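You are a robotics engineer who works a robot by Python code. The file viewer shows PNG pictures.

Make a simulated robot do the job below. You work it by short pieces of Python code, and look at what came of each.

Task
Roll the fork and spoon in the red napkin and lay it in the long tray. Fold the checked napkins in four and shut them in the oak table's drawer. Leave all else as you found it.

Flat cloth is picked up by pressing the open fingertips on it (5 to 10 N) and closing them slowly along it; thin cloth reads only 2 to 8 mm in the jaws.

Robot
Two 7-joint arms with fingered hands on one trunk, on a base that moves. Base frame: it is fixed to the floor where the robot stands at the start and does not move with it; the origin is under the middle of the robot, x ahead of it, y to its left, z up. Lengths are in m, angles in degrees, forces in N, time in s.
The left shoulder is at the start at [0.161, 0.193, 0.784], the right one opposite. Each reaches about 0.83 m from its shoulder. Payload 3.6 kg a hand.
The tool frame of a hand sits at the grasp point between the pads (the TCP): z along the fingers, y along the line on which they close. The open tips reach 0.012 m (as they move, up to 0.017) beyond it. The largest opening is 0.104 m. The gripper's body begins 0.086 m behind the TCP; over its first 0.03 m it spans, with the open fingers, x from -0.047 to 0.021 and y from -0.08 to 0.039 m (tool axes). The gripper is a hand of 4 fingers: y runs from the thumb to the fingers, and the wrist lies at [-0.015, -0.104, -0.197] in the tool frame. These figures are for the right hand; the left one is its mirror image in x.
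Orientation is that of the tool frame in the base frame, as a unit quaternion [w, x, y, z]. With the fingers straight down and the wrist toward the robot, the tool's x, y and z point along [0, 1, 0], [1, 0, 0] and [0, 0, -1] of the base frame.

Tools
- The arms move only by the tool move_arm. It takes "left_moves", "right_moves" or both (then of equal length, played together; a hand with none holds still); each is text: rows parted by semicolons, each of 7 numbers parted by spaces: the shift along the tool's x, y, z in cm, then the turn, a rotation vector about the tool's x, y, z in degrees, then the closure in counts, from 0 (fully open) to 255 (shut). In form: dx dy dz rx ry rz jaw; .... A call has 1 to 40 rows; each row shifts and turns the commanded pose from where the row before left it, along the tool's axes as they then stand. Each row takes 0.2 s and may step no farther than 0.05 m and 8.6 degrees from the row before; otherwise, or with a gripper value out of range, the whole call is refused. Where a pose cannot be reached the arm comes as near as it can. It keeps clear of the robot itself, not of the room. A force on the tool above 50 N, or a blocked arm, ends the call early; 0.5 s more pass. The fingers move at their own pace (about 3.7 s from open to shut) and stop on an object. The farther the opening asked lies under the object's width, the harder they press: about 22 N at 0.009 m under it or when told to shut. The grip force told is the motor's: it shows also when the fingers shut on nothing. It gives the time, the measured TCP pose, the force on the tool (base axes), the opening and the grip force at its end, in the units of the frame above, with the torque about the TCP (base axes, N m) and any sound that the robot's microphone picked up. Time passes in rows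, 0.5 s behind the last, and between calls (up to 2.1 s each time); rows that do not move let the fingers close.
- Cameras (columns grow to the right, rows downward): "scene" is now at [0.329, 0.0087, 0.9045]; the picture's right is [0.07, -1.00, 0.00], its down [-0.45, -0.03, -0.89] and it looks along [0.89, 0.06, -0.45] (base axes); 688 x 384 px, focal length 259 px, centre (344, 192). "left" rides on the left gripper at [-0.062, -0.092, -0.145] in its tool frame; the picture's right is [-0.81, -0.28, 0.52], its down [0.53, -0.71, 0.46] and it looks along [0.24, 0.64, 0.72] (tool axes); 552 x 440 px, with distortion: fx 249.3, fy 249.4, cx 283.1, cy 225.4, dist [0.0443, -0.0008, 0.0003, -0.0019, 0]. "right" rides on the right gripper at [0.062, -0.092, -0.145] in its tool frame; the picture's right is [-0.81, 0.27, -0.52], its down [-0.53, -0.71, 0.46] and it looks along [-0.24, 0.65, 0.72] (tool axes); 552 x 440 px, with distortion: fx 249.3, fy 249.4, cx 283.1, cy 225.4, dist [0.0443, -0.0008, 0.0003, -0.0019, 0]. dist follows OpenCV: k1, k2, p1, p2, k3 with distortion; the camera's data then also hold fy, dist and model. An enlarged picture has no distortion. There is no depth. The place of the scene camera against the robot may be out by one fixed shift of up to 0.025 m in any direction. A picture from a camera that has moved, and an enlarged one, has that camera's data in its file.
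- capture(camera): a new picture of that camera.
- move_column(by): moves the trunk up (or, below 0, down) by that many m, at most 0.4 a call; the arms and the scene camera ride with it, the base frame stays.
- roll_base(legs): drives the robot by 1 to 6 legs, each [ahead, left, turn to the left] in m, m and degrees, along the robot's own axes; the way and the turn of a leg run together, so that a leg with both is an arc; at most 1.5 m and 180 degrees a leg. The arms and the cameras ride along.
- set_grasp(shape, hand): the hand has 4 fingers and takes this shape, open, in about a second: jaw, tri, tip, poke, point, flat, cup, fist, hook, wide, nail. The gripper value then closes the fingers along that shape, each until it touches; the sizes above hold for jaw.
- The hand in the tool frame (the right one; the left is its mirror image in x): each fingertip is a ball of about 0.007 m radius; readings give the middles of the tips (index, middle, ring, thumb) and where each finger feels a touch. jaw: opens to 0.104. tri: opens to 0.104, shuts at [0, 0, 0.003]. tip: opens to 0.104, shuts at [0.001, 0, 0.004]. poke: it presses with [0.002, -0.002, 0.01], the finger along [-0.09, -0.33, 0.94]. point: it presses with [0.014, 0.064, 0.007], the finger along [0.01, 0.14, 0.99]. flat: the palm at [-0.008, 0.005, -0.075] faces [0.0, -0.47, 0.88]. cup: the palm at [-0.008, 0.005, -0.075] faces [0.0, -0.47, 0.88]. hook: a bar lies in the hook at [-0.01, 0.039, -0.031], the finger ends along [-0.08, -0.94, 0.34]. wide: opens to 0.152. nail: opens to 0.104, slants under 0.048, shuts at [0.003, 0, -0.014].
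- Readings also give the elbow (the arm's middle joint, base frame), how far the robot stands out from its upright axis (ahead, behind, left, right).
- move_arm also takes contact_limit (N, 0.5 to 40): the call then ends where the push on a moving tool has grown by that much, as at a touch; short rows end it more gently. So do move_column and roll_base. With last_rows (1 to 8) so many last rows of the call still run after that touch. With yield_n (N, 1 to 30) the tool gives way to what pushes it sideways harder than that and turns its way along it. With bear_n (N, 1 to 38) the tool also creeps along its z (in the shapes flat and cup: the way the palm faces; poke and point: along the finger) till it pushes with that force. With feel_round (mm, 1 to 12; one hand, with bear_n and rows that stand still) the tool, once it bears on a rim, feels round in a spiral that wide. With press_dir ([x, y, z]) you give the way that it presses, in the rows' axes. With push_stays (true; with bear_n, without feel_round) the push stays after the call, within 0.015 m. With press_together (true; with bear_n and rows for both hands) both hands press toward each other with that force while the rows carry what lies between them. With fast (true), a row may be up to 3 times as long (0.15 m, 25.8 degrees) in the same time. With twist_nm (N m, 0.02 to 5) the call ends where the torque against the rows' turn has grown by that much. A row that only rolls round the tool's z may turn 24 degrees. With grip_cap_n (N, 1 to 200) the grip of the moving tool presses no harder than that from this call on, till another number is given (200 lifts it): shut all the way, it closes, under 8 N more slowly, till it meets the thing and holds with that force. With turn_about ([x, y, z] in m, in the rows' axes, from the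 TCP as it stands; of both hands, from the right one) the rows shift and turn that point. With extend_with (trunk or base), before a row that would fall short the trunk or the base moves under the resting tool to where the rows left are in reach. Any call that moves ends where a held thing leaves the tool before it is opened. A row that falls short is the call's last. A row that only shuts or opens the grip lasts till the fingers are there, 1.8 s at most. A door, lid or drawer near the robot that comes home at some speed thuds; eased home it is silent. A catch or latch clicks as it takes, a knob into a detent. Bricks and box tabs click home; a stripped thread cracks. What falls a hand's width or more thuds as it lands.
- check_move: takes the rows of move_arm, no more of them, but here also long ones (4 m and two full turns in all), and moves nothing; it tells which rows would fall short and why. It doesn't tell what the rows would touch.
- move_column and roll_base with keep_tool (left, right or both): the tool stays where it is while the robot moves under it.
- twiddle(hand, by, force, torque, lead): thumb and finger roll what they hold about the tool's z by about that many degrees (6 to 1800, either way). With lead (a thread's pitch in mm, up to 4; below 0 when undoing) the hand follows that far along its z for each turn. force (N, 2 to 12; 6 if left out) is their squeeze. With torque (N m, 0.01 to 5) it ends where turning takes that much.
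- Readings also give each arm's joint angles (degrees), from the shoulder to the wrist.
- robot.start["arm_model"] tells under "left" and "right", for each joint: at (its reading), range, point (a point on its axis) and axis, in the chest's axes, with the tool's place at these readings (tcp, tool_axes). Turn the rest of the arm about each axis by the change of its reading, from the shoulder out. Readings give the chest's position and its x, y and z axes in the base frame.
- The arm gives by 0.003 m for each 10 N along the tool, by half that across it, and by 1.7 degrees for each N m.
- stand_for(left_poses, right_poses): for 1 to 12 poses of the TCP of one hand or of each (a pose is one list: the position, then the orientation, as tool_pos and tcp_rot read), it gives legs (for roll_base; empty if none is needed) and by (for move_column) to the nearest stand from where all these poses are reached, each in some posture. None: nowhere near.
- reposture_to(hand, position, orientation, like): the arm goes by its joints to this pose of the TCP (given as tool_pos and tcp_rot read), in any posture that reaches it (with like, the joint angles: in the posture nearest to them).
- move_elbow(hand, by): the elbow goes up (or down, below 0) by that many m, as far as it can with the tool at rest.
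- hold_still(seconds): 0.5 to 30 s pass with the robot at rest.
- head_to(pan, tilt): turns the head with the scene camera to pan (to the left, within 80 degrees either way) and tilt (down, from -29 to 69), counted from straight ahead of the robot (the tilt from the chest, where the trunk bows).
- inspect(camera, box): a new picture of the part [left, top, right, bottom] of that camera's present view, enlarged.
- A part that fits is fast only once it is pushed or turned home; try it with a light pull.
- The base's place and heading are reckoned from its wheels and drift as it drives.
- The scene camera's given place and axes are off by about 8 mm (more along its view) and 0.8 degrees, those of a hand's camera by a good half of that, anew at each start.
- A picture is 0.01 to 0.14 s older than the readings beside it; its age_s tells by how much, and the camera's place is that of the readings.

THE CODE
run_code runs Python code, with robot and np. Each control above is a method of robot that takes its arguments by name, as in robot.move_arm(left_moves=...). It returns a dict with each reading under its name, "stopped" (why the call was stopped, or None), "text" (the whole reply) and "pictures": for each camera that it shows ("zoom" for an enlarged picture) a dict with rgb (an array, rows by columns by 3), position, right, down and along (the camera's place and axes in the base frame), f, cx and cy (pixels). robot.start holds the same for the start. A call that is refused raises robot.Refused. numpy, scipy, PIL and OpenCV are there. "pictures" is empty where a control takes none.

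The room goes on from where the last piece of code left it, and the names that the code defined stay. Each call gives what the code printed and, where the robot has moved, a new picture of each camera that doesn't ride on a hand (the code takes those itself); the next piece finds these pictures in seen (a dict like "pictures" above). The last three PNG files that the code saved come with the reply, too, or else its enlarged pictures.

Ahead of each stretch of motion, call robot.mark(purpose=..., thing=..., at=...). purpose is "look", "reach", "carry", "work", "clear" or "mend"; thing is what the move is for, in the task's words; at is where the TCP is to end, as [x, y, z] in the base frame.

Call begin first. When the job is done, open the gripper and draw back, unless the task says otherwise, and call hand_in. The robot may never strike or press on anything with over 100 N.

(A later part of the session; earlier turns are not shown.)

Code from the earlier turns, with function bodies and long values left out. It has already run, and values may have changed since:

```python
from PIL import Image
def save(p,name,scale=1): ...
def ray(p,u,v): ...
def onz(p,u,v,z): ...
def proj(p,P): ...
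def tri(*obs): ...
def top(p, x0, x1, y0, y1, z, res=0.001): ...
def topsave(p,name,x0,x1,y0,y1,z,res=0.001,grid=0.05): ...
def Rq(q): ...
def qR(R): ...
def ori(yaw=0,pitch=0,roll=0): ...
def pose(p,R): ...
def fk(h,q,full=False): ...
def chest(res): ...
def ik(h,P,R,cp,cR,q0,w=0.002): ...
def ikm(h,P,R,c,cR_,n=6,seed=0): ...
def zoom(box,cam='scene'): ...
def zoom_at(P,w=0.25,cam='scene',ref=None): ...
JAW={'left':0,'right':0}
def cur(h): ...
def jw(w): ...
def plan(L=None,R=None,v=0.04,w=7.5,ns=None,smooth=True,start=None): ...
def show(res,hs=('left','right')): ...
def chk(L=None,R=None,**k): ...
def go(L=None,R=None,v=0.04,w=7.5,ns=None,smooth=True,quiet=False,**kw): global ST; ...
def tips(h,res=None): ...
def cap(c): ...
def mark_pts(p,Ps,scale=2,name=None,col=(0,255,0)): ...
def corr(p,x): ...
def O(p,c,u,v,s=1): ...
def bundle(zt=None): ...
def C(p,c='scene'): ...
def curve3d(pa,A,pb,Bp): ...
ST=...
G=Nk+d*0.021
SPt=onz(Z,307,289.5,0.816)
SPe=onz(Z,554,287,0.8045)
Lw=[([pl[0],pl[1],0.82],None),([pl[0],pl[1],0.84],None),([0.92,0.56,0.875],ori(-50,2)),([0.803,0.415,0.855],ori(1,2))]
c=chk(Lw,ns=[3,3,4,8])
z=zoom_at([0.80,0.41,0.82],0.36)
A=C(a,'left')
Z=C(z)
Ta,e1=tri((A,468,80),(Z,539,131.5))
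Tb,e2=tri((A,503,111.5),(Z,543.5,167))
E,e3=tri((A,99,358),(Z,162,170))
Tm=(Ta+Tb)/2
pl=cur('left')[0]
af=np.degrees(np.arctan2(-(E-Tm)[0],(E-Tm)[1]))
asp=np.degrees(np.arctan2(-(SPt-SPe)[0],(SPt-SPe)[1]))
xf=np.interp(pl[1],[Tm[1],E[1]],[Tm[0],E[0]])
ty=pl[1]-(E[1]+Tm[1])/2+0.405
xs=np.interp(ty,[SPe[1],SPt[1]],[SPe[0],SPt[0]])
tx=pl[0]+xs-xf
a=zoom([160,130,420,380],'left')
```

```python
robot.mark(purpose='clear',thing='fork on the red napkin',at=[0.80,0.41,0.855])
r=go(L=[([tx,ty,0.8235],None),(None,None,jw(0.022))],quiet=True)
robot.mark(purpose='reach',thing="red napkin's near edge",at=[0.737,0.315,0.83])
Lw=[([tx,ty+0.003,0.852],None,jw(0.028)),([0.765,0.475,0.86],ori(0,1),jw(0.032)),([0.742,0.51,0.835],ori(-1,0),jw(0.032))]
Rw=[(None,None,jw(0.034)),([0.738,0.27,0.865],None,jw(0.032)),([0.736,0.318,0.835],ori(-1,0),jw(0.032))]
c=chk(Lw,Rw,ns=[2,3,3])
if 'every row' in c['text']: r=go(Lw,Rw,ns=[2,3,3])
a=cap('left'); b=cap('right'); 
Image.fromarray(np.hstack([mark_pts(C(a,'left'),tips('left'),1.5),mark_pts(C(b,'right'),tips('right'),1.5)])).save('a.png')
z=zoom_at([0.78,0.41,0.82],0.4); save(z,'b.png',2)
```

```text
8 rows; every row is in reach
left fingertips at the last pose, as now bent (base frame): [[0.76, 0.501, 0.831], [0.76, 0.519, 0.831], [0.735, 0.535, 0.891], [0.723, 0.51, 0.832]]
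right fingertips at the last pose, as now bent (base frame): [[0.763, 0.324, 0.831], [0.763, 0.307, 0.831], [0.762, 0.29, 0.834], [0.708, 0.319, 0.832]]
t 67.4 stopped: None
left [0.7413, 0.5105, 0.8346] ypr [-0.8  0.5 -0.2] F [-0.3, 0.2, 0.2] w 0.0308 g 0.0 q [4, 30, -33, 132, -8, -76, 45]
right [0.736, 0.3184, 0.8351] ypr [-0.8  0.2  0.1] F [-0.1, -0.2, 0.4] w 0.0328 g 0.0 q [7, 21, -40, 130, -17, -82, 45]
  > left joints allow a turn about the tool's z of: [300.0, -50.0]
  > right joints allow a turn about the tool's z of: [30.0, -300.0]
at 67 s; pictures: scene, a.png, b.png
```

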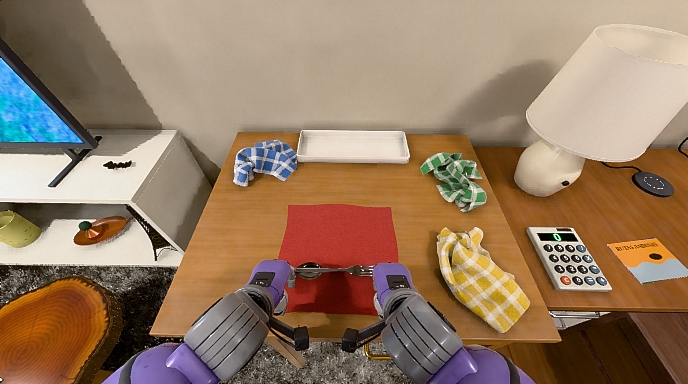

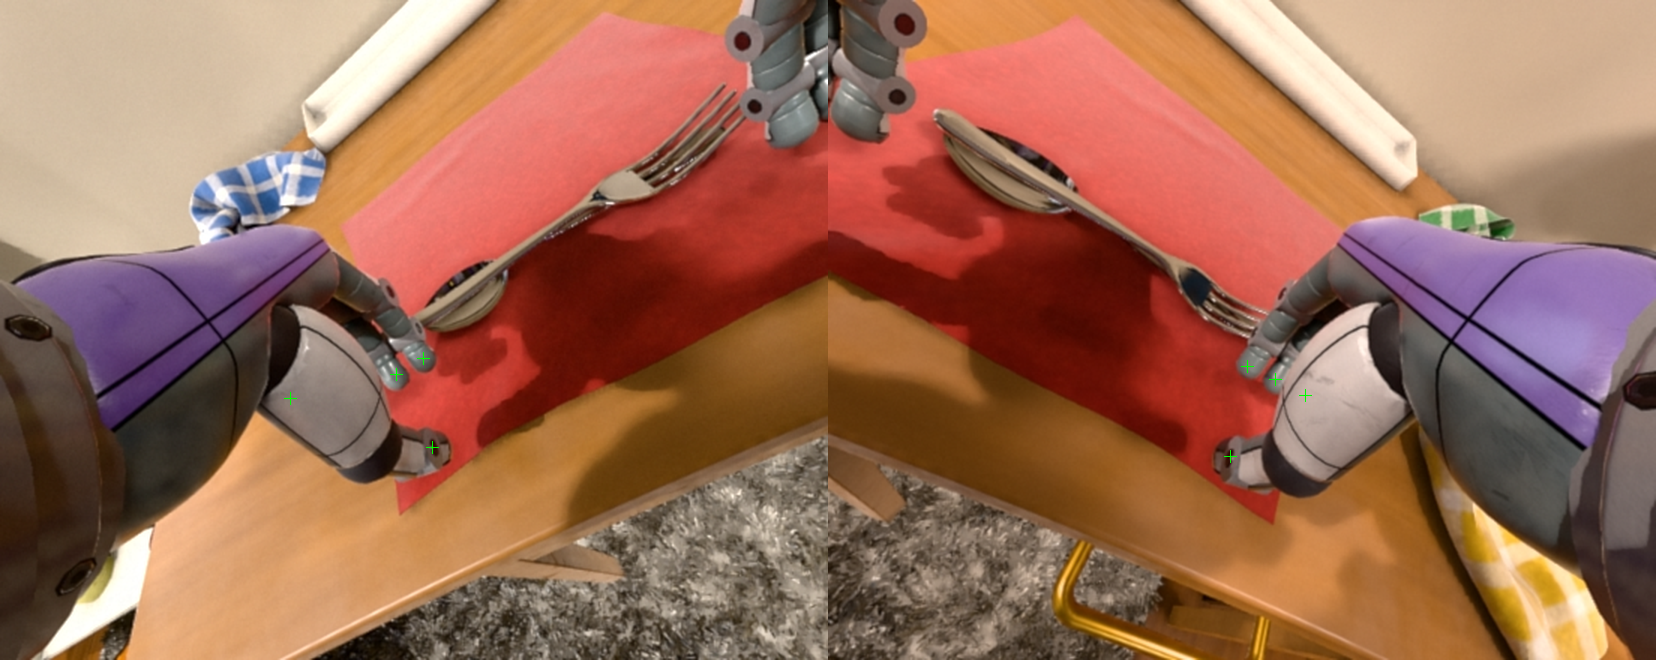

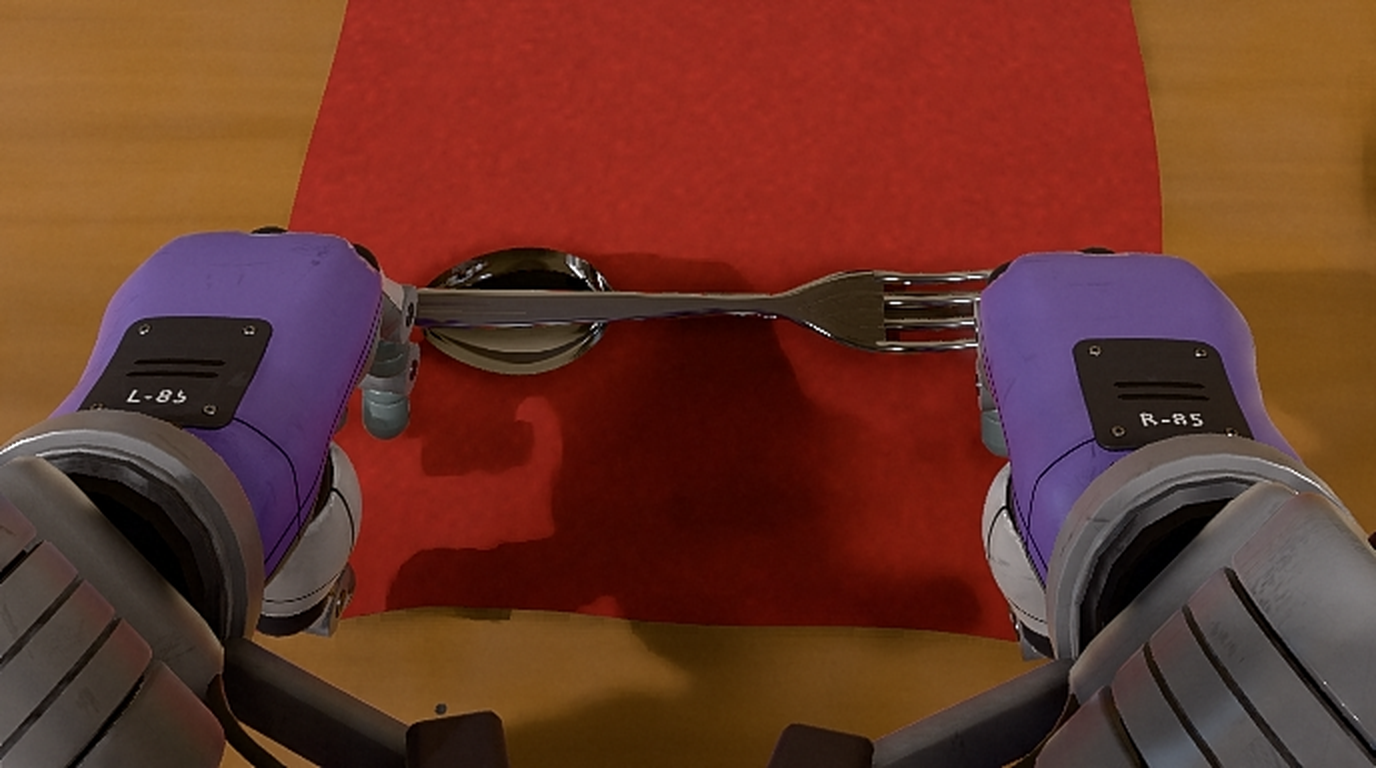

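```python
A=C(a,'left'); Bc=C(b,'right')
EL=np.array([onz(A,u/1.5,v/1.5,0.801) for u,v in [(400,514),(453,468),(500,437),(600,392)]]); ER=np.array([onz(Bc,(u-828)/1.5,v/1.5,0.801) for u,v in [(1275,524),(1215,478),(1150,443),(1000,365)]])
print(EL,ER)
xl=np.interp(0.51,EL[::-1,1],EL[::-1,0]); xr=np.interp(0.318,ER[:,1],ER[:,0]); print(xl,xr)
pL=np.array([xl+0.003+0.0225,0.51,0.8165]); pR=np.array([xr+0.003+0.023,0.318,0.8165])
robot.mark(purpose='reach',thing="red napkin's near edge",at=pR.tolist())
r=go(L=[(pL,ori(-1,0))],R=[(pR,ori(-1,0))],ns=[3],quiet=True)
r=go(L=[(None,None)],R=[(None,None)],ns=[3],bear_n=6,grip_cap_n=200)
print(tips('left'),tips('right'))
```

```text
[[0.7105 0.554  0.801 ]
 [0.7176 0.5179 0.801 ]
 [0.7194 0.4889 0.801 ]
 [0.7148 0.4382 0.801 ]] [[0.705  0.2723 0.801 ]
 [0.7122 0.3103 0.801 ]
 [0.7136 0.3465 0.801 ]
 [0.7161 0.4171 0.801 ]]
0.7180791949994206 0.7125012864589865
t 69.6 stopped: None
left [0.7442, 0.5097, 0.812] ypr [-1.1 -0.2  0.1] F [-0.5, 0.5, 5.5] w 0.0318 g 0.1 q [5, 30, -34, 127, -8, -72, 45]
right [0.7385, 0.3179, 0.8123] ypr [-1.3 -0.   0.2] F [0.3, -0.7, 6.7] w 0.0329 g 0.1 q [6, 21, -40, 125, -18, -78, 47]
  > left_mean force: [-0.08, 0.16, 2.3]
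  > left_touch: [-, -, -, [-0.0028, -0.0271, 0.0116]]
  > right_mean force: [0.02, -0.33, 3.06]
  > left joints allow a turn about the tool's z of: [290.0, -50.0]
  > right joints allow a turn about the tool's z of: [30.0, -300.0]
[[0.7668 0.5002 0.8084]
 [0.7673 0.5176 0.8087]
 [0.7376 0.5344 0.8676]
 [0.7207 0.5115 0.8089]] [[0.7611 0.323  0.808 ]
 [0.7624 0.3067 0.8088]
 [0.7613 0.2888 0.811 ]
 [0.7142 0.3181 0.8091]]
at 70 s; pictures: scene
```

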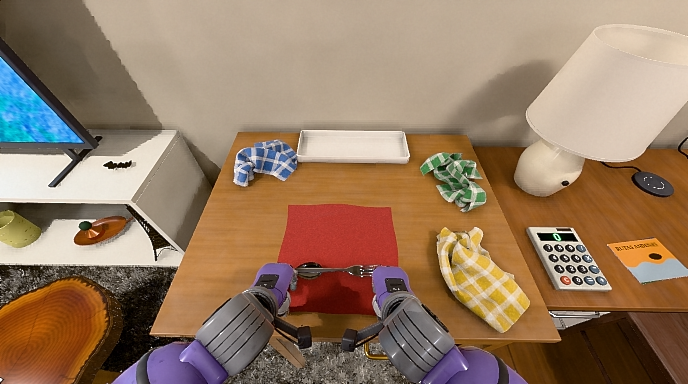

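```python
robot.mark(purpose='work',thing="red napkin: pinch its near edge",at=[0.748,0.318,0.812])
pl=cur('left')[0]; pr=cur('right')[0]
r=go(L=[(pl+[0.008,0,0],None,255),(None,None)],R=[(pr+[0.008,0,0],None,255),(None,None)],ns=[9,2],bear_n=6,smooth=False)
def hands(name,box=[160,130,420,380],s=1.5):
    a=zoom(box,'left'); b=zoom([552-box[2],box[1],552-box[0],box[3]],'right'); H=min(a['rgb'].shape[0],b['rgb'].shape[0])
    im=Image.fromarray(np.hstack([a['rgb'][:H],b['rgb'][:H]]).astype('uint8')); im.resize((int(im.width*s),int(im.height*s)),Image.LANCZOS).save(name); return C(a,'left'),C(b,'right')
A,Bc=hands('a.png',[200,150,440,370])
print(ST['left_fingertips'],ST['right_fingertips'])
```

```text
t 72.3 stopped: stopped in row 5 (left hand): the held thing left the tool; the commanded pose is now the measured one
left [0.7478, 0.5092, 0.8117] ypr [-1.1 -0.2  0.1] F [-0.8, 0.4, 4.4] w 0.0153 g 0.0 q [5, 29, -34, 127, -8, -72, 44]
right [0.7422, 0.318, 0.811] ypr [-1.1 -0.2  0.2] F [0.3, -0.1, 1.5] w 0.0129 g 9.8 q [7, 20, -40, 124, -17, -78, 46]
  > left joints allow a turn about the tool's z of: [290.0, -50.0]
  > right joints allow a turn about the tool's z of: [30.0, -300.0]
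  > stopped in row 5 (left hand): the held thing left the tool; the commanded pose is now the measured one
[[-0.0077, 0.0129, 0.0033], [0.0093, 0.0138, 0.0043], [0.0246, -0.0073, -0.0555], [0.0006, -0.0154, 0.0016]] [[0.0053, 0.0098, 0.0018], [-0.0119, 0.0098, 0.0019], [-0.0282, 0.0097, 0.0014], [0.0014, -0.0024, -0.0012]]
at 72 s; pictures: scene, a.png
```

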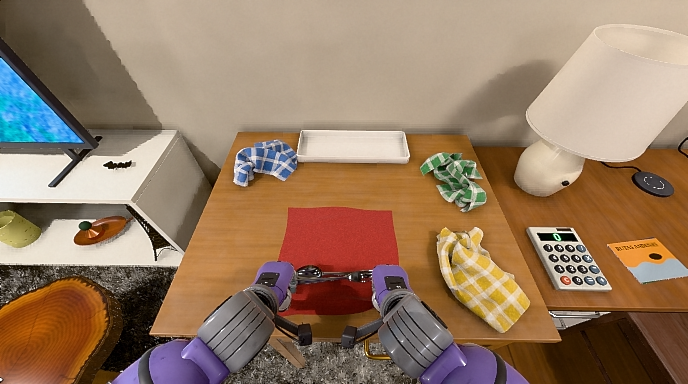

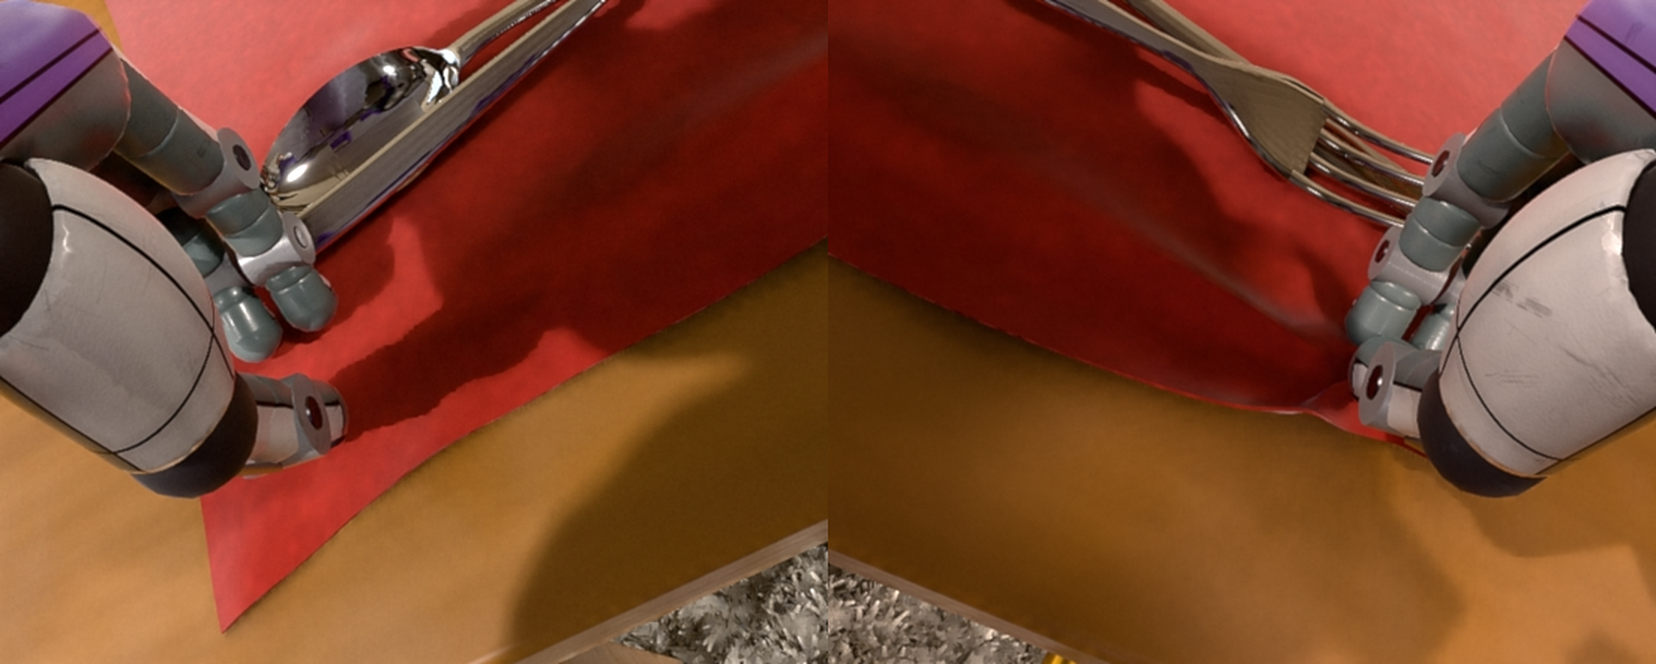

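```python
A,Bc=hands('a.png',[230,220,370,340])
z=zoom_at([0.76,0.41,0.81],0.36); save(z,'b.png',2)
Image.fromarray(np.hstack([mark_pts(C(cap('left'),'left'),tips('left'),1.5),mark_pts(C(cap('right'),'right'),tips('right'),1.5)])).save('c.png')
print(ST['text'])
```

```text
clock: 72.3
left_tool_pos: [0.7478, 0.5092, 0.8117]
left_tcp_rot: [-0.002, 0.714, 0.7, -0.001]
left_force: [-0.8, 0.4, 4.4]
left_moment: [-0.02, 0.0, 0.0]
left_gripper_width: 0.0153
left_finger_force: 0.0
left_shape: tri
left_fingertips: [[-0.0077, 0.0129, 0.0033], [0.0093, 0.0138, 0.0043], [0.0246, -0.0073, -0.0555], [0.0006, -0.0154, 0.0016]]
left_joint angles: [5.3, 29.4, -33.8, 126.9, -8.3, -72.4, 44.3]
left_elbow: [0.43, 0.719, 0.989]
right_tool_pos: [0.7422, 0.318, 0.811]
right_tcp_rot: [-0.002, 0.714, 0.7, 0.0]
right_force: [0.3, -0.1, 1.5]
right_moment: [0.02, -0.03, -0.01]
right_gripper_width: 0.0129
right_finger_force: 9.8
right_shape: jaw
right_fingertips: [[0.0053, 0.0098, 0.0018], [-0.0119, 0.0098, 0.0019], [-0.0282, 0.0097, 0.0014], [0.0014, -0.0024, -0.0012]]
right_joint angles: [6.9, 20.3, -39.7, 124.4, -17.3, -77.6, 46.4]
right_elbow: [0.434, 0.104, 0.97]
left joints allow a turn about the tool's z of: [290.0, -50.0]
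right joints allow a turn about the tool's z of: [30.0, -300.0]
trunk travel left (down, up): [-0.492, 0.045]
robot x, y, heading: [0.4239, 0.3864, 0.2]
stands out: [0.38, 0.26, 0.4, 0.36]
chest position: [0.4432, 0.3873, 1.274]
chest axes: [[0.9572, 0.0023, -0.2895], [-0.0023, 1.0, 0.0], [0.2895, 0.0006, 0.9572]]
head pan, tilt: [0.0, 50.0]
stopped in row 5 (left hand): the held thing left the tool; the commanded pose is now the measured one
at 72 s; pictures: a.png, b.png, c.png
```

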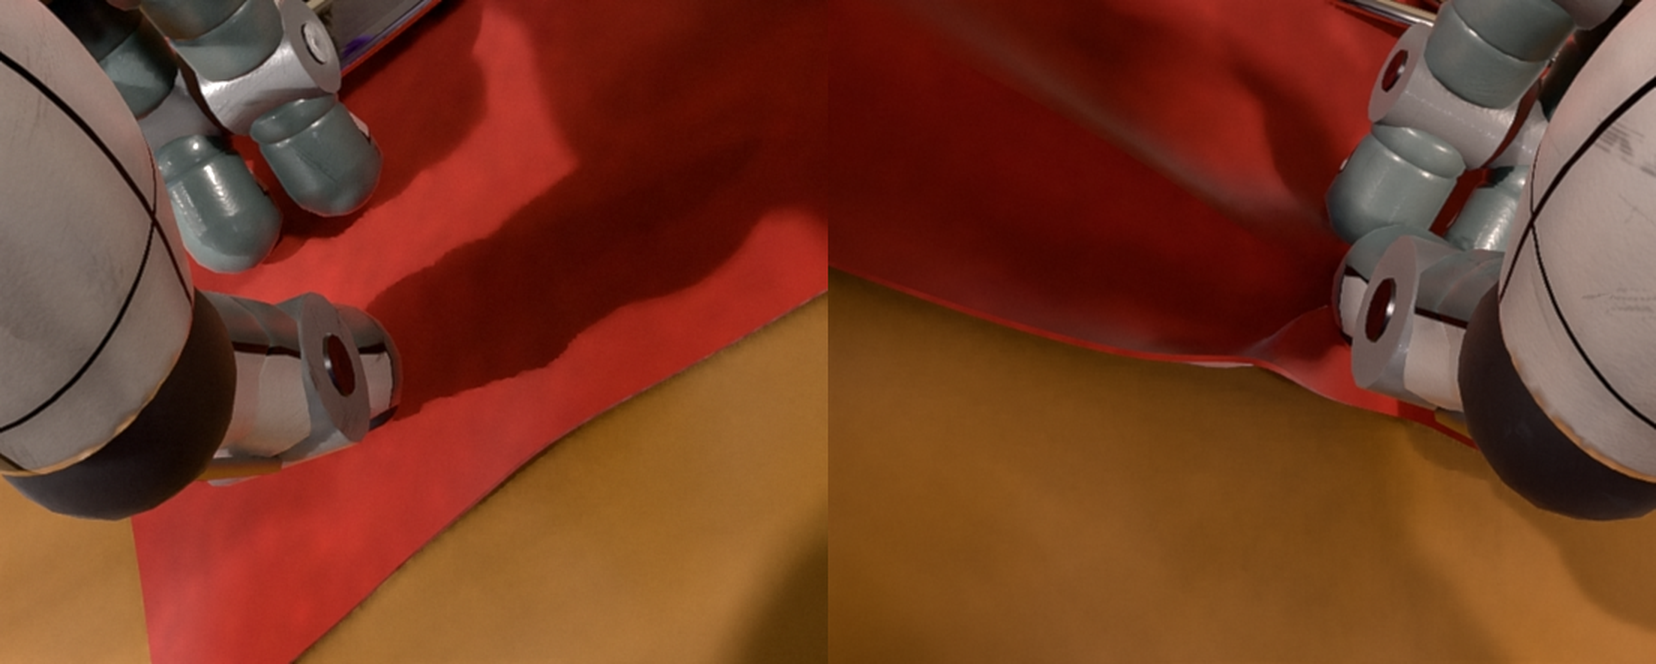

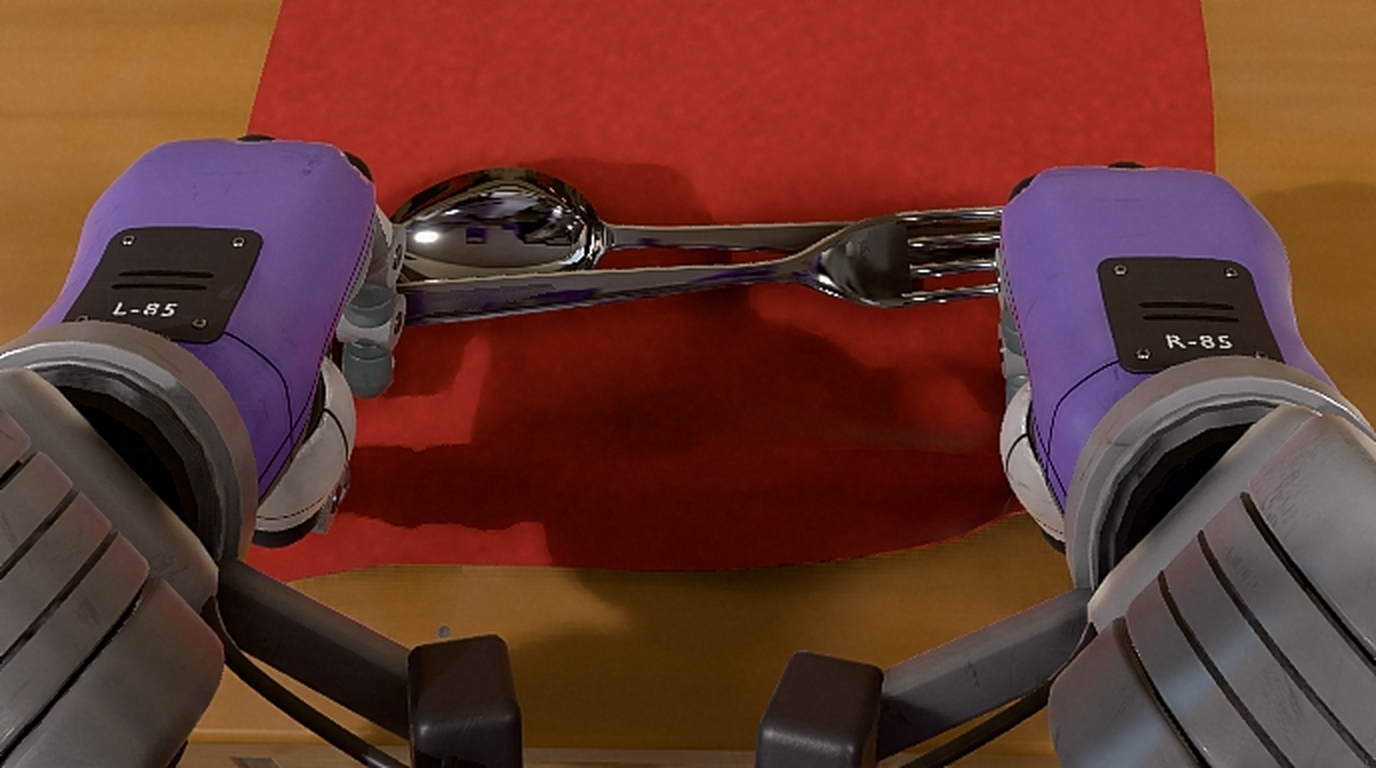

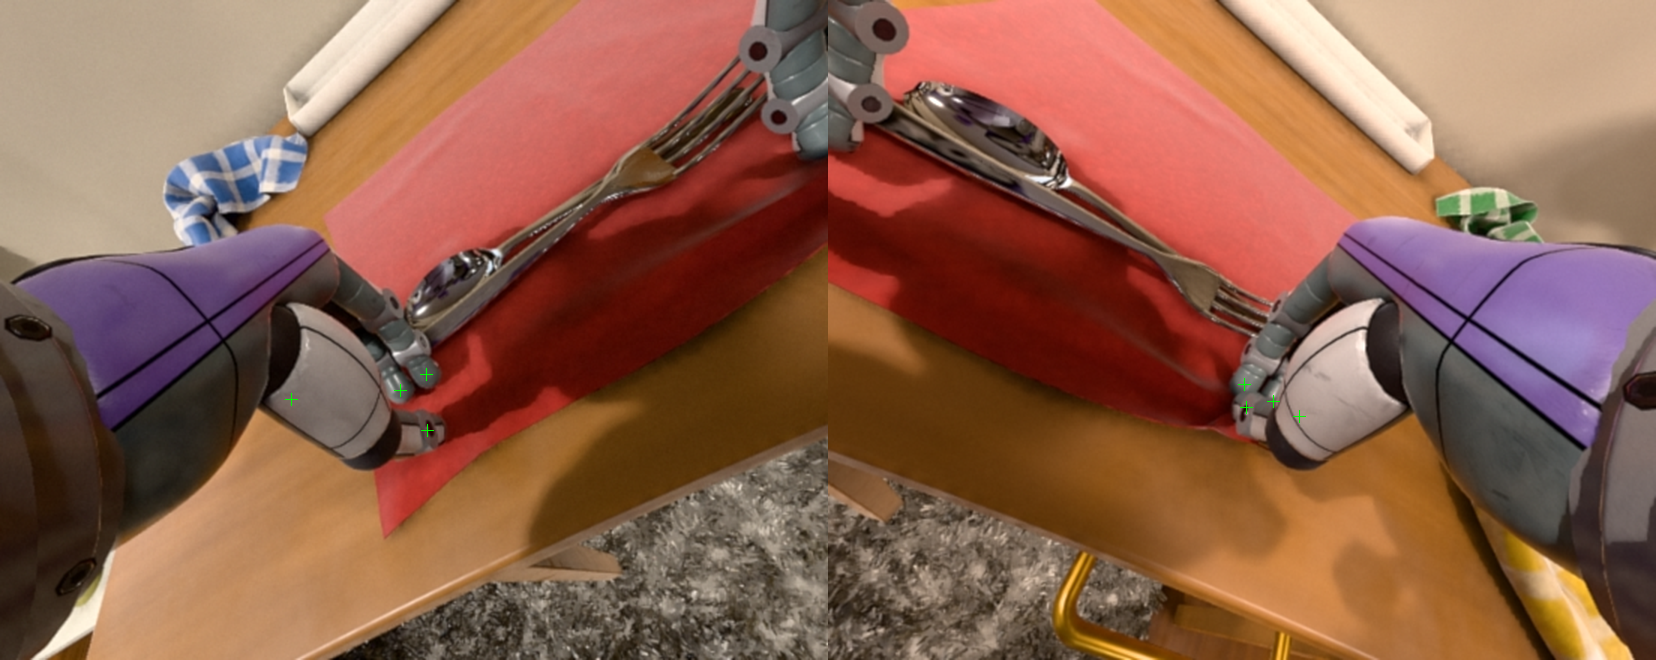

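```python
robot.mark(purpose='mend',thing="red napkin: pinch its near edge",at=[0.742,0.53,0.812])
JAW['left']=jw(0.015); JAW['right']=jw(0.013)
r=go(R=[(None,None,255),(None,None)],ns=[3,2],bear_n=6)
print(ST['right_fingertips'])
pr=cur('right')[0]; pl=cur('left')[0]
r=go(L=[([pl[0]-0.003,0.518,0.826],None,jw(0.02)),([0.747,0.532,0.826],None,jw(0.05)),([0.747,0.532,0.818],None,jw(0.05))],R=[(pr+[0,0,0.004],None),(pr+[0.002,0,0.015],None),(None,None)],ns=[2,5,2])
A,Bc=hands('a.png',[200,170,420,370]); print(ST['right_fingertips'])
```

```text
t 74.3 stopped: None
right [0.7427, 0.3185, 0.8119] ypr [-1.1 -0.1  0.2] F [0.1, -0.2, 6.8] w 0.0021 g 21.7 q [7, 20, -40, 124, -17, -78, 46]
  > left_mean force: [-0.81, 0.17, 5.31]
  > right_mean force: [-0.21, -0.33, 6.73]
  > right joints allow a turn about the tool's z of: [30.0, -300.0]
[[0.0084, 0.0085, 0.0027], [-0.0113, 0.0073, 0.003], [-0.0281, 0.0052, 0.0007], [0.0005, 0.0023, -0.0004]]
t 77.2 stopped: None
left [0.7475, 0.5325, 0.8157] ypr [-1.1 -0.3  0.2] F [0.1, -0.2, 0.5] w 0.0475 g 0.2 q [4, 33, -31, 128, -5, -71, 44]
right [0.7441, 0.3182, 0.8238] ypr [-1.1 -0.2  0.1] F [-0.2, 0.0, -0.1] w 0.0011 g 21.6 q [8, 20, -39, 126, -17, -80, 45]
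  > left joints allow a turn about the tool's z of: [290.0, -50.0]
  > right joints allow a turn about the tool's z of: [30.0, -300.0]
[[0.0057, 0.0085, 0.0038], [-0.0116, 0.0062, 0.0033], [-0.028, 0.0018, 0.0013], [-0.0001, 0.0032, -0.0011]]
at 77 s; pictures: scene, a.png
```

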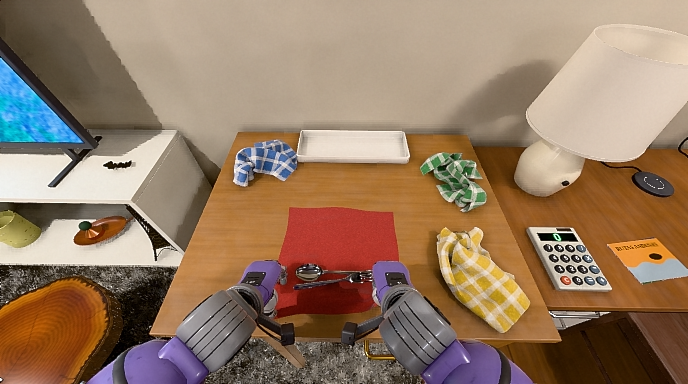

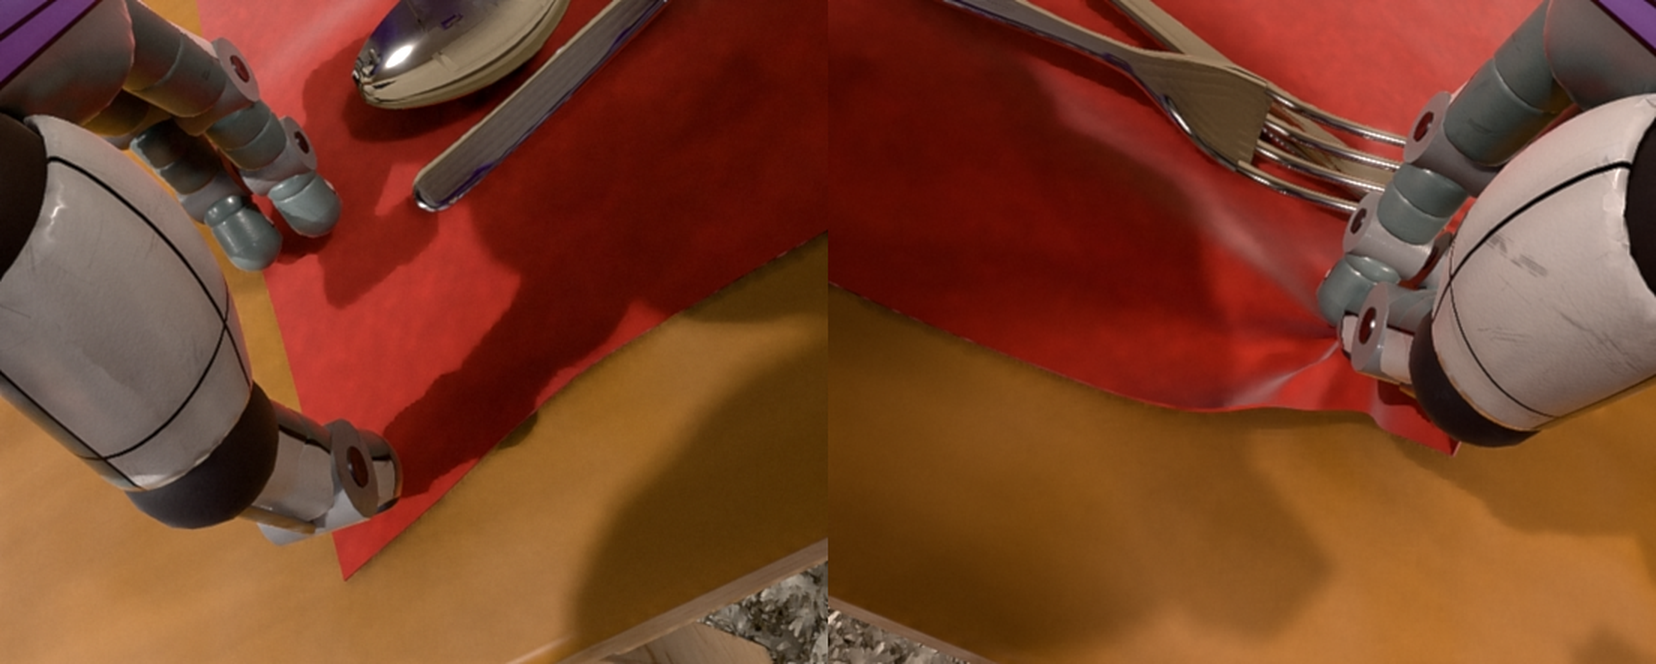

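```python
robot.mark(purpose='work',thing="red napkin: pinch its near edge",at=[0.745,0.53,0.812])
r=go(L=[(None,None)],ns=[4],bear_n=8,grip_cap_n=200)
r=go(L=[(None,None,255),(None,None)],ns=[12,3],bear_n=8,smooth=False)
print(ST['left_fingertips'])
A,Bc=hands('a.png',[200,170,420,370])
```

```text
t 78.5 stopped: None
left [0.7481, 0.5324, 0.8119] ypr [-1.1 -0.1  0.2] F [0.8, 0.9, 8.9] w 0.0503 g 0.1 q [4, 33, -31, 128, -5, -70, 44]
  > left_mean force: [0.04, 0.56, 6.11]
  > right_mean force: [-0.15, -0.02, -0.08]
  > left joints allow a turn about the tool's z of: [290.0, -50.0]
t 79.8 stopped: stopped in row 2 (left hand): the held thing left the tool; the commanded pose is now the measured one
left [0.7492, 0.5314, 0.8122] ypr [-1.1  0.3  0. ] F [1.1, 0.1, 3.5] w 0.0421 g 0.1 q [3, 33, -31, 128, -6, -69, 44]
  > left_mean force: [1.02, -0.14, 4.74]
  > right_mean force: [-0.14, -0.01, -0.03]
  > left joints allow a turn about the tool's z of: [290.0, -50.0]
  > stopped in row 2 (left hand): the held thing left the tool; the commanded pose is now the measured one
[[-0.0096, 0.0309, 0.0039], [0.0091, 0.0282, 0.0041], [0.0255, -0.0075, -0.0551], [0.0008, -0.0284, 0.0031]]
at 80 s; pictures: scene, a.png
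```

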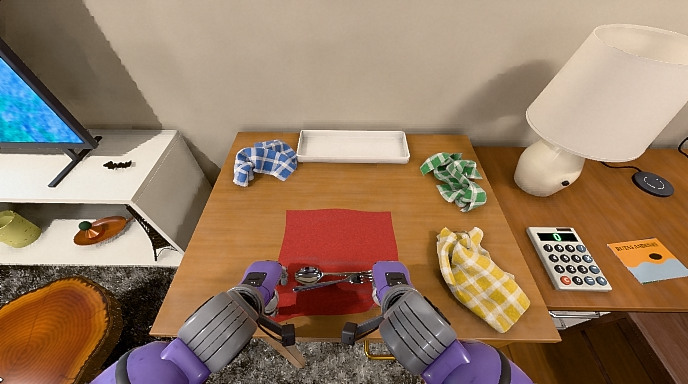

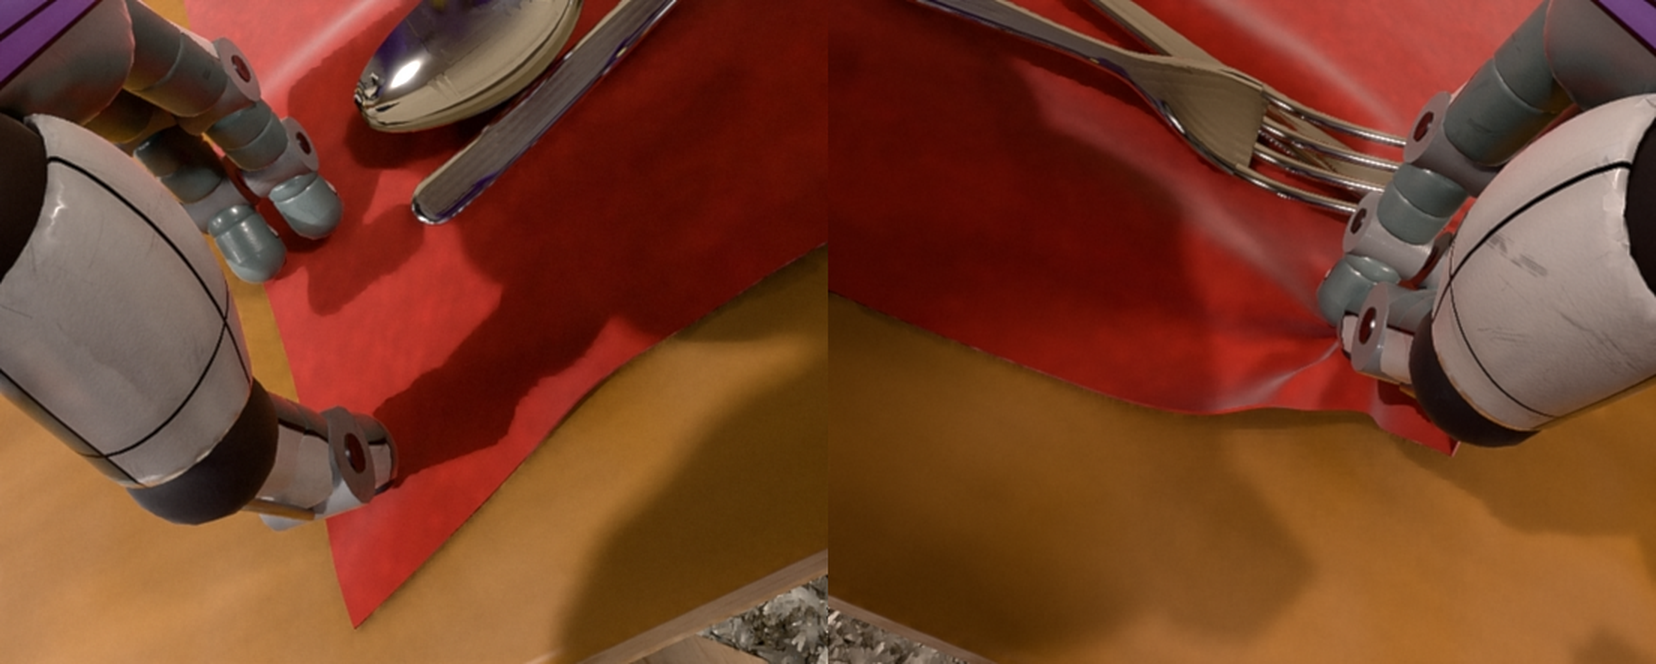

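```python
EL=np.array([onz(A,u/1.5,v/1.5,0.801) for u,v in [(356,628),(460,523),(540,440),(265,285)]]); print(EL)
xl=np.interp(0.528,EL[2::-1,1],EL[2::-1,0])
JAW['left']=jw(0.042); pl=cur('left')[0]
pL=np.array([xl+0.003+0.026,0.528,0.8175])
robot.mark(purpose='mend',thing="red napkin: pinch its near edge",at=pL.tolist())
r=go(L=[(pl+[-0.003,0,0.009],ori(-1,2),jw(0.04)),(pL+[0,0,0.004],ori(-1,4),jw(0.038)),(pL,None,jw(0.038))],ns=[1,2,1],quiet=True)
r=go(L=[(None,None)],ns=[4],bear_n=8)
print(ST['left_fingertips'])
r=go(L=[(None,None,255),(None,None)],ns=[1,3],bear_n=8,smooth=False)
print(ST['left_fingertips'])
A,Bc=hands('a.png',[200,170,420,370])
```

```text
[[0.6936 0.5468 0.801 ]
 [0.7012 0.5202 0.801 ]
 [0.7073 0.4998 0.801 ]
 [0.7737 0.5435 0.801 ]]
t 82.2 stopped: None
left [0.728, 0.5276, 0.8133] ypr [-1.1  3.5 -0. ] F [-0.5, 0.1, 9.8] w 0.0367 g 0.1 q [-3, 33, -31, 130, -13, -66, 47]
  > left_mean force: [-0.48, 0.0, 5.94]
  > left_touch: [-, -, -, [-0.0031, -0.03, 0.0114]]
  > right_mean force: [-0.19, -0.05, 0.0]
  > left joints allow a turn about the tool's z of: [300.0, -40.0]
[[-0.0089, 0.0259, 0.0046], [0.0092, 0.0261, 0.004], [0.0244, -0.0074, -0.0565], [0.0002, -0.0274, 0.0025]]
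t 85.3 stopped: None
left [0.7276, 0.5276, 0.8119] ypr [-1.1  3.7  0. ] F [-2.4, 0.6, 8.2] w 0.0 g 21.9 q [-3, 33, -31, 130, -13, -65, 47]
  > left_mean force: [-1.93, 0.13, 6.49]
  > right_mean force: [-0.2, -0.08, 0.01]
  > left joints allow a turn about the tool's z of: [300.0, -40.0]
[[-0.0094, -0.001, 0.0031], [0.0083, 0.0, 0.0035], [0.0255, -0.0048, -0.0646], [-0.0001, -0.0027, 0.0032]]
at 85 s; pictures: scene, a.png
```

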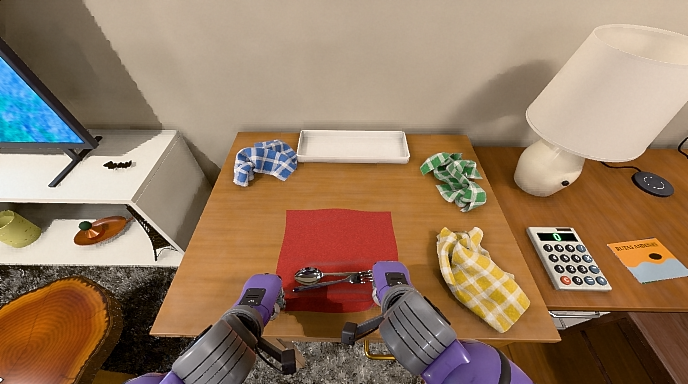

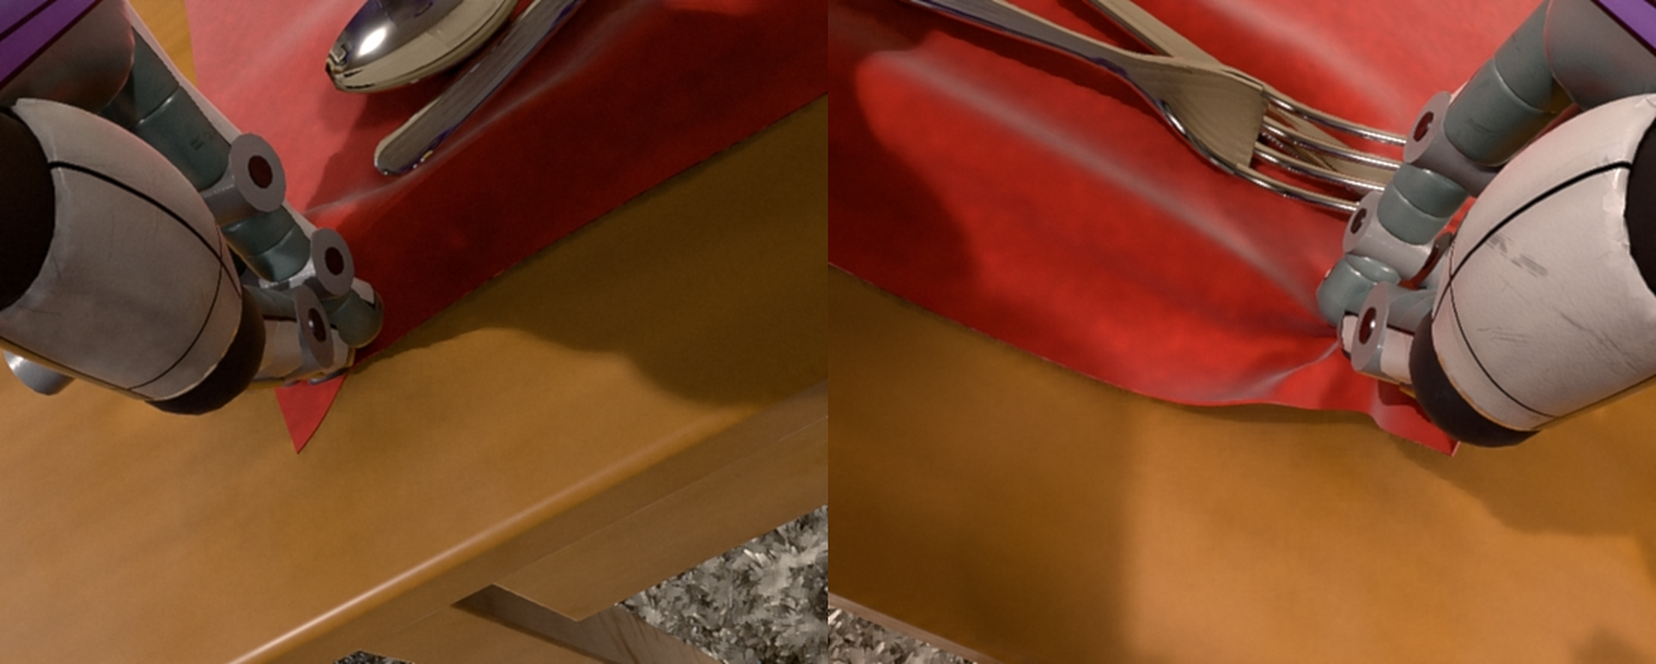

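```python
robot.mark(purpose='work',thing="red napkin: lift its near edge",at=[0.73,0.527,0.83])
pl=cur('left')[0]
r=go(L=[(pl+[0.002,0,0.018],ori(-1,0))],ns=[4])
print(ST['left_fingertips'])
A,Bc=hands('a.png',[200,170,420,370])
```

```text
t 86.6 stopped: None
left [0.7298, 0.528, 0.8271] ypr [-1.1 -0.   0. ] F [0.0, -0.1, 0.4] w 0.0 g 4.5 q [0, 33, -30, 133, -7, -72, 44]
  > left joints allow a turn about the tool's z of: [300.0, -50.0]
[[-0.0093, 0.003, 0.0032], [0.0091, 0.0031, 0.004], [0.026, -0.0062, -0.0601], [0.0007, -0.0041, 0.003]]
at 87 s; pictures: scene, a.png
```

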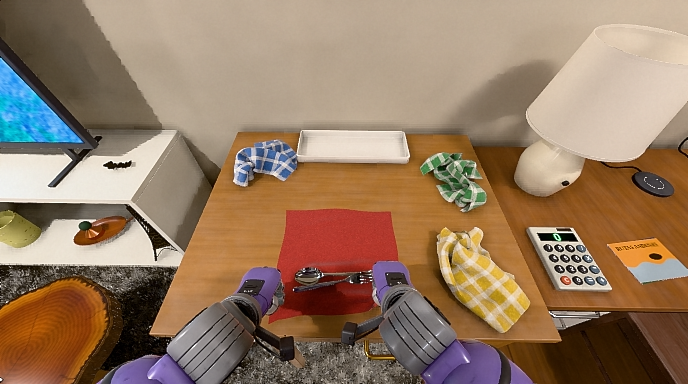

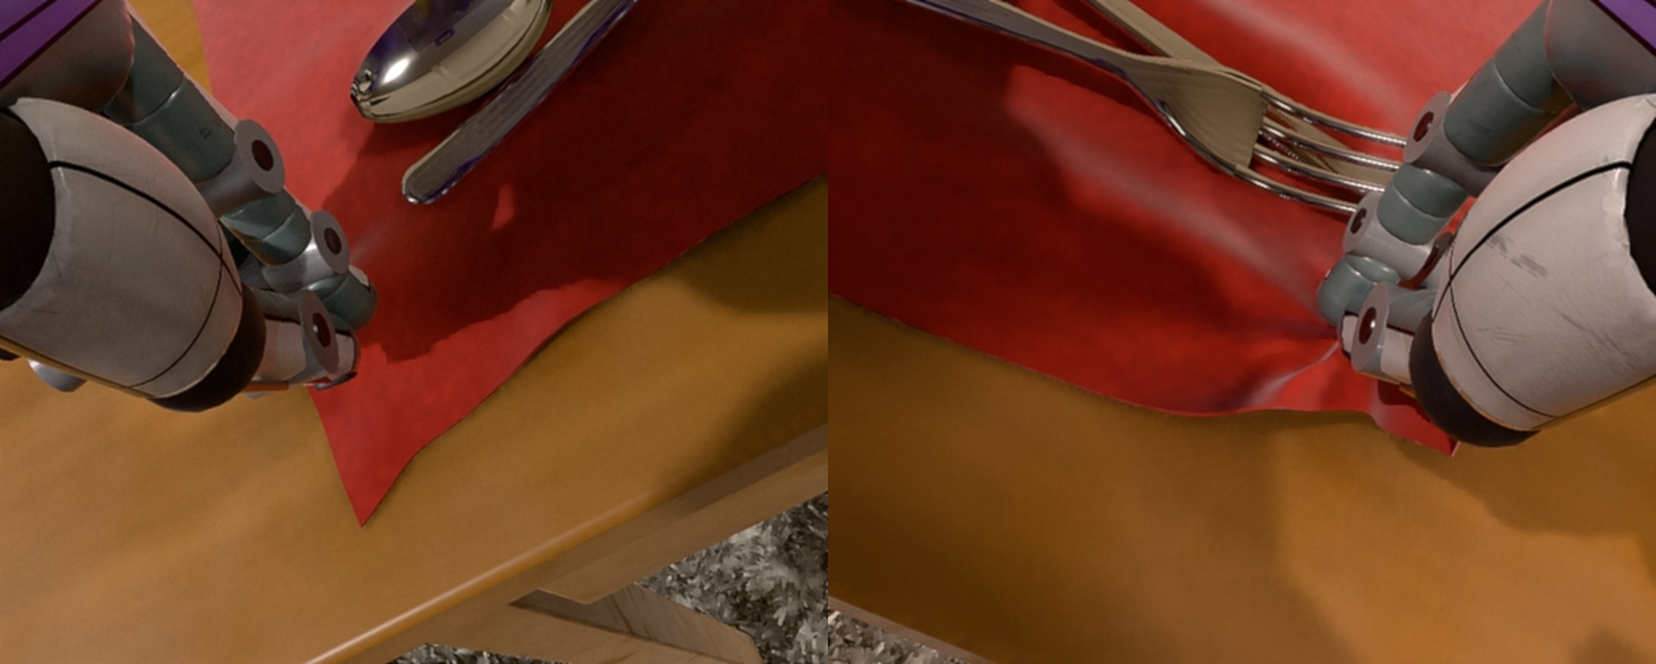

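```python
EL=np.array([onz(A,u/1.5,v/1.5,0.801) for u,v in [(362,526),(415,455),(510,378),(312,395)]]); print(EL, onz(A,410/1.5,190/1.5,0.806))
xl=np.interp(0.521,EL[2::-1,1],EL[2::-1,0])
pL=np.array([xl+0.004+0.024,0.521,0.8165])
robot.mark(purpose='mend',thing="red napkin: pinch its near edge",at=pL.tolist())
ST=robot.set_grasp(shape='jaw',hand='left'); JAW['left']=0
r=go(L=[(pL+[0,0,0.01],ori(-1,0),jw(0.034)),(pL,None,jw(0.034))],ns=[12,2],quiet=True)
r=go(L=[(None,None)],ns=[3],bear_n=6)
print(ST['left_fingertips'])
pl=cur('left')[0]
r=go(L=[(pl+[0.008,0,0],None,255),(None,None)],ns=[10,3],bear_n=6,smooth=False)
print(ST['left_fingertips'])
A,Bc=hands('a.png',[200,170,420,370])
```

```text
[[0.696  0.5425 0.801 ]
 [0.7038 0.5253 0.801 ]
 [0.7081 0.4989 0.801 ]
 [0.7297 0.5441 0.801 ]] [0.7619 0.4987 0.806 ]
t 94.7 stopped: None
left [0.7327, 0.5208, 0.812] ypr [-1.1 -0.   0. ] F [-0.6, 0.2, 6.9] w 0.0353 g 0.0 q [1, 31, -32, 129, -9, -70, 44]
  > left_mean force: [0.06, 0.11, 1.66]
  > left_touch: [-, -, -, [-0.0032, -0.0291, 0.0117]]
  > right_mean force: [-0.19, -0.17, -0.03]
  > left joints allow a turn about the tool's z of: [300.0, -40.0]
[[-0.006, 0.0244, 0.0041], [0.0106, 0.0239, 0.0038], [0.0266, 0.0246, -0.0004], [-0.0005, -0.0251, 0.0029]]
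t 96.0 stopped: stopped in row 2 (left hand): the held thing left the tool; the commanded pose is now the measured one
left [0.7341, 0.5204, 0.8122] ypr [-1.1  0.2 -0.1] F [-1.0, 0.0, 5.9] w 0.0253 g 0.1 q [1, 31, -31, 129, -9, -70, 44]
  > left joints allow a turn about the tool's z of: [290.0, -40.0]
  > stopped in row 2 (left hand): the held thing left the tool; the commanded pose is now the measured one
[[-0.0058, 0.02, 0.0043], [0.0105, 0.0211, 0.0047], [0.0271, 0.0211, 0.0004], [0.0001, -0.0201, 0.003]]
at 96 s; pictures: scene, a.png
```

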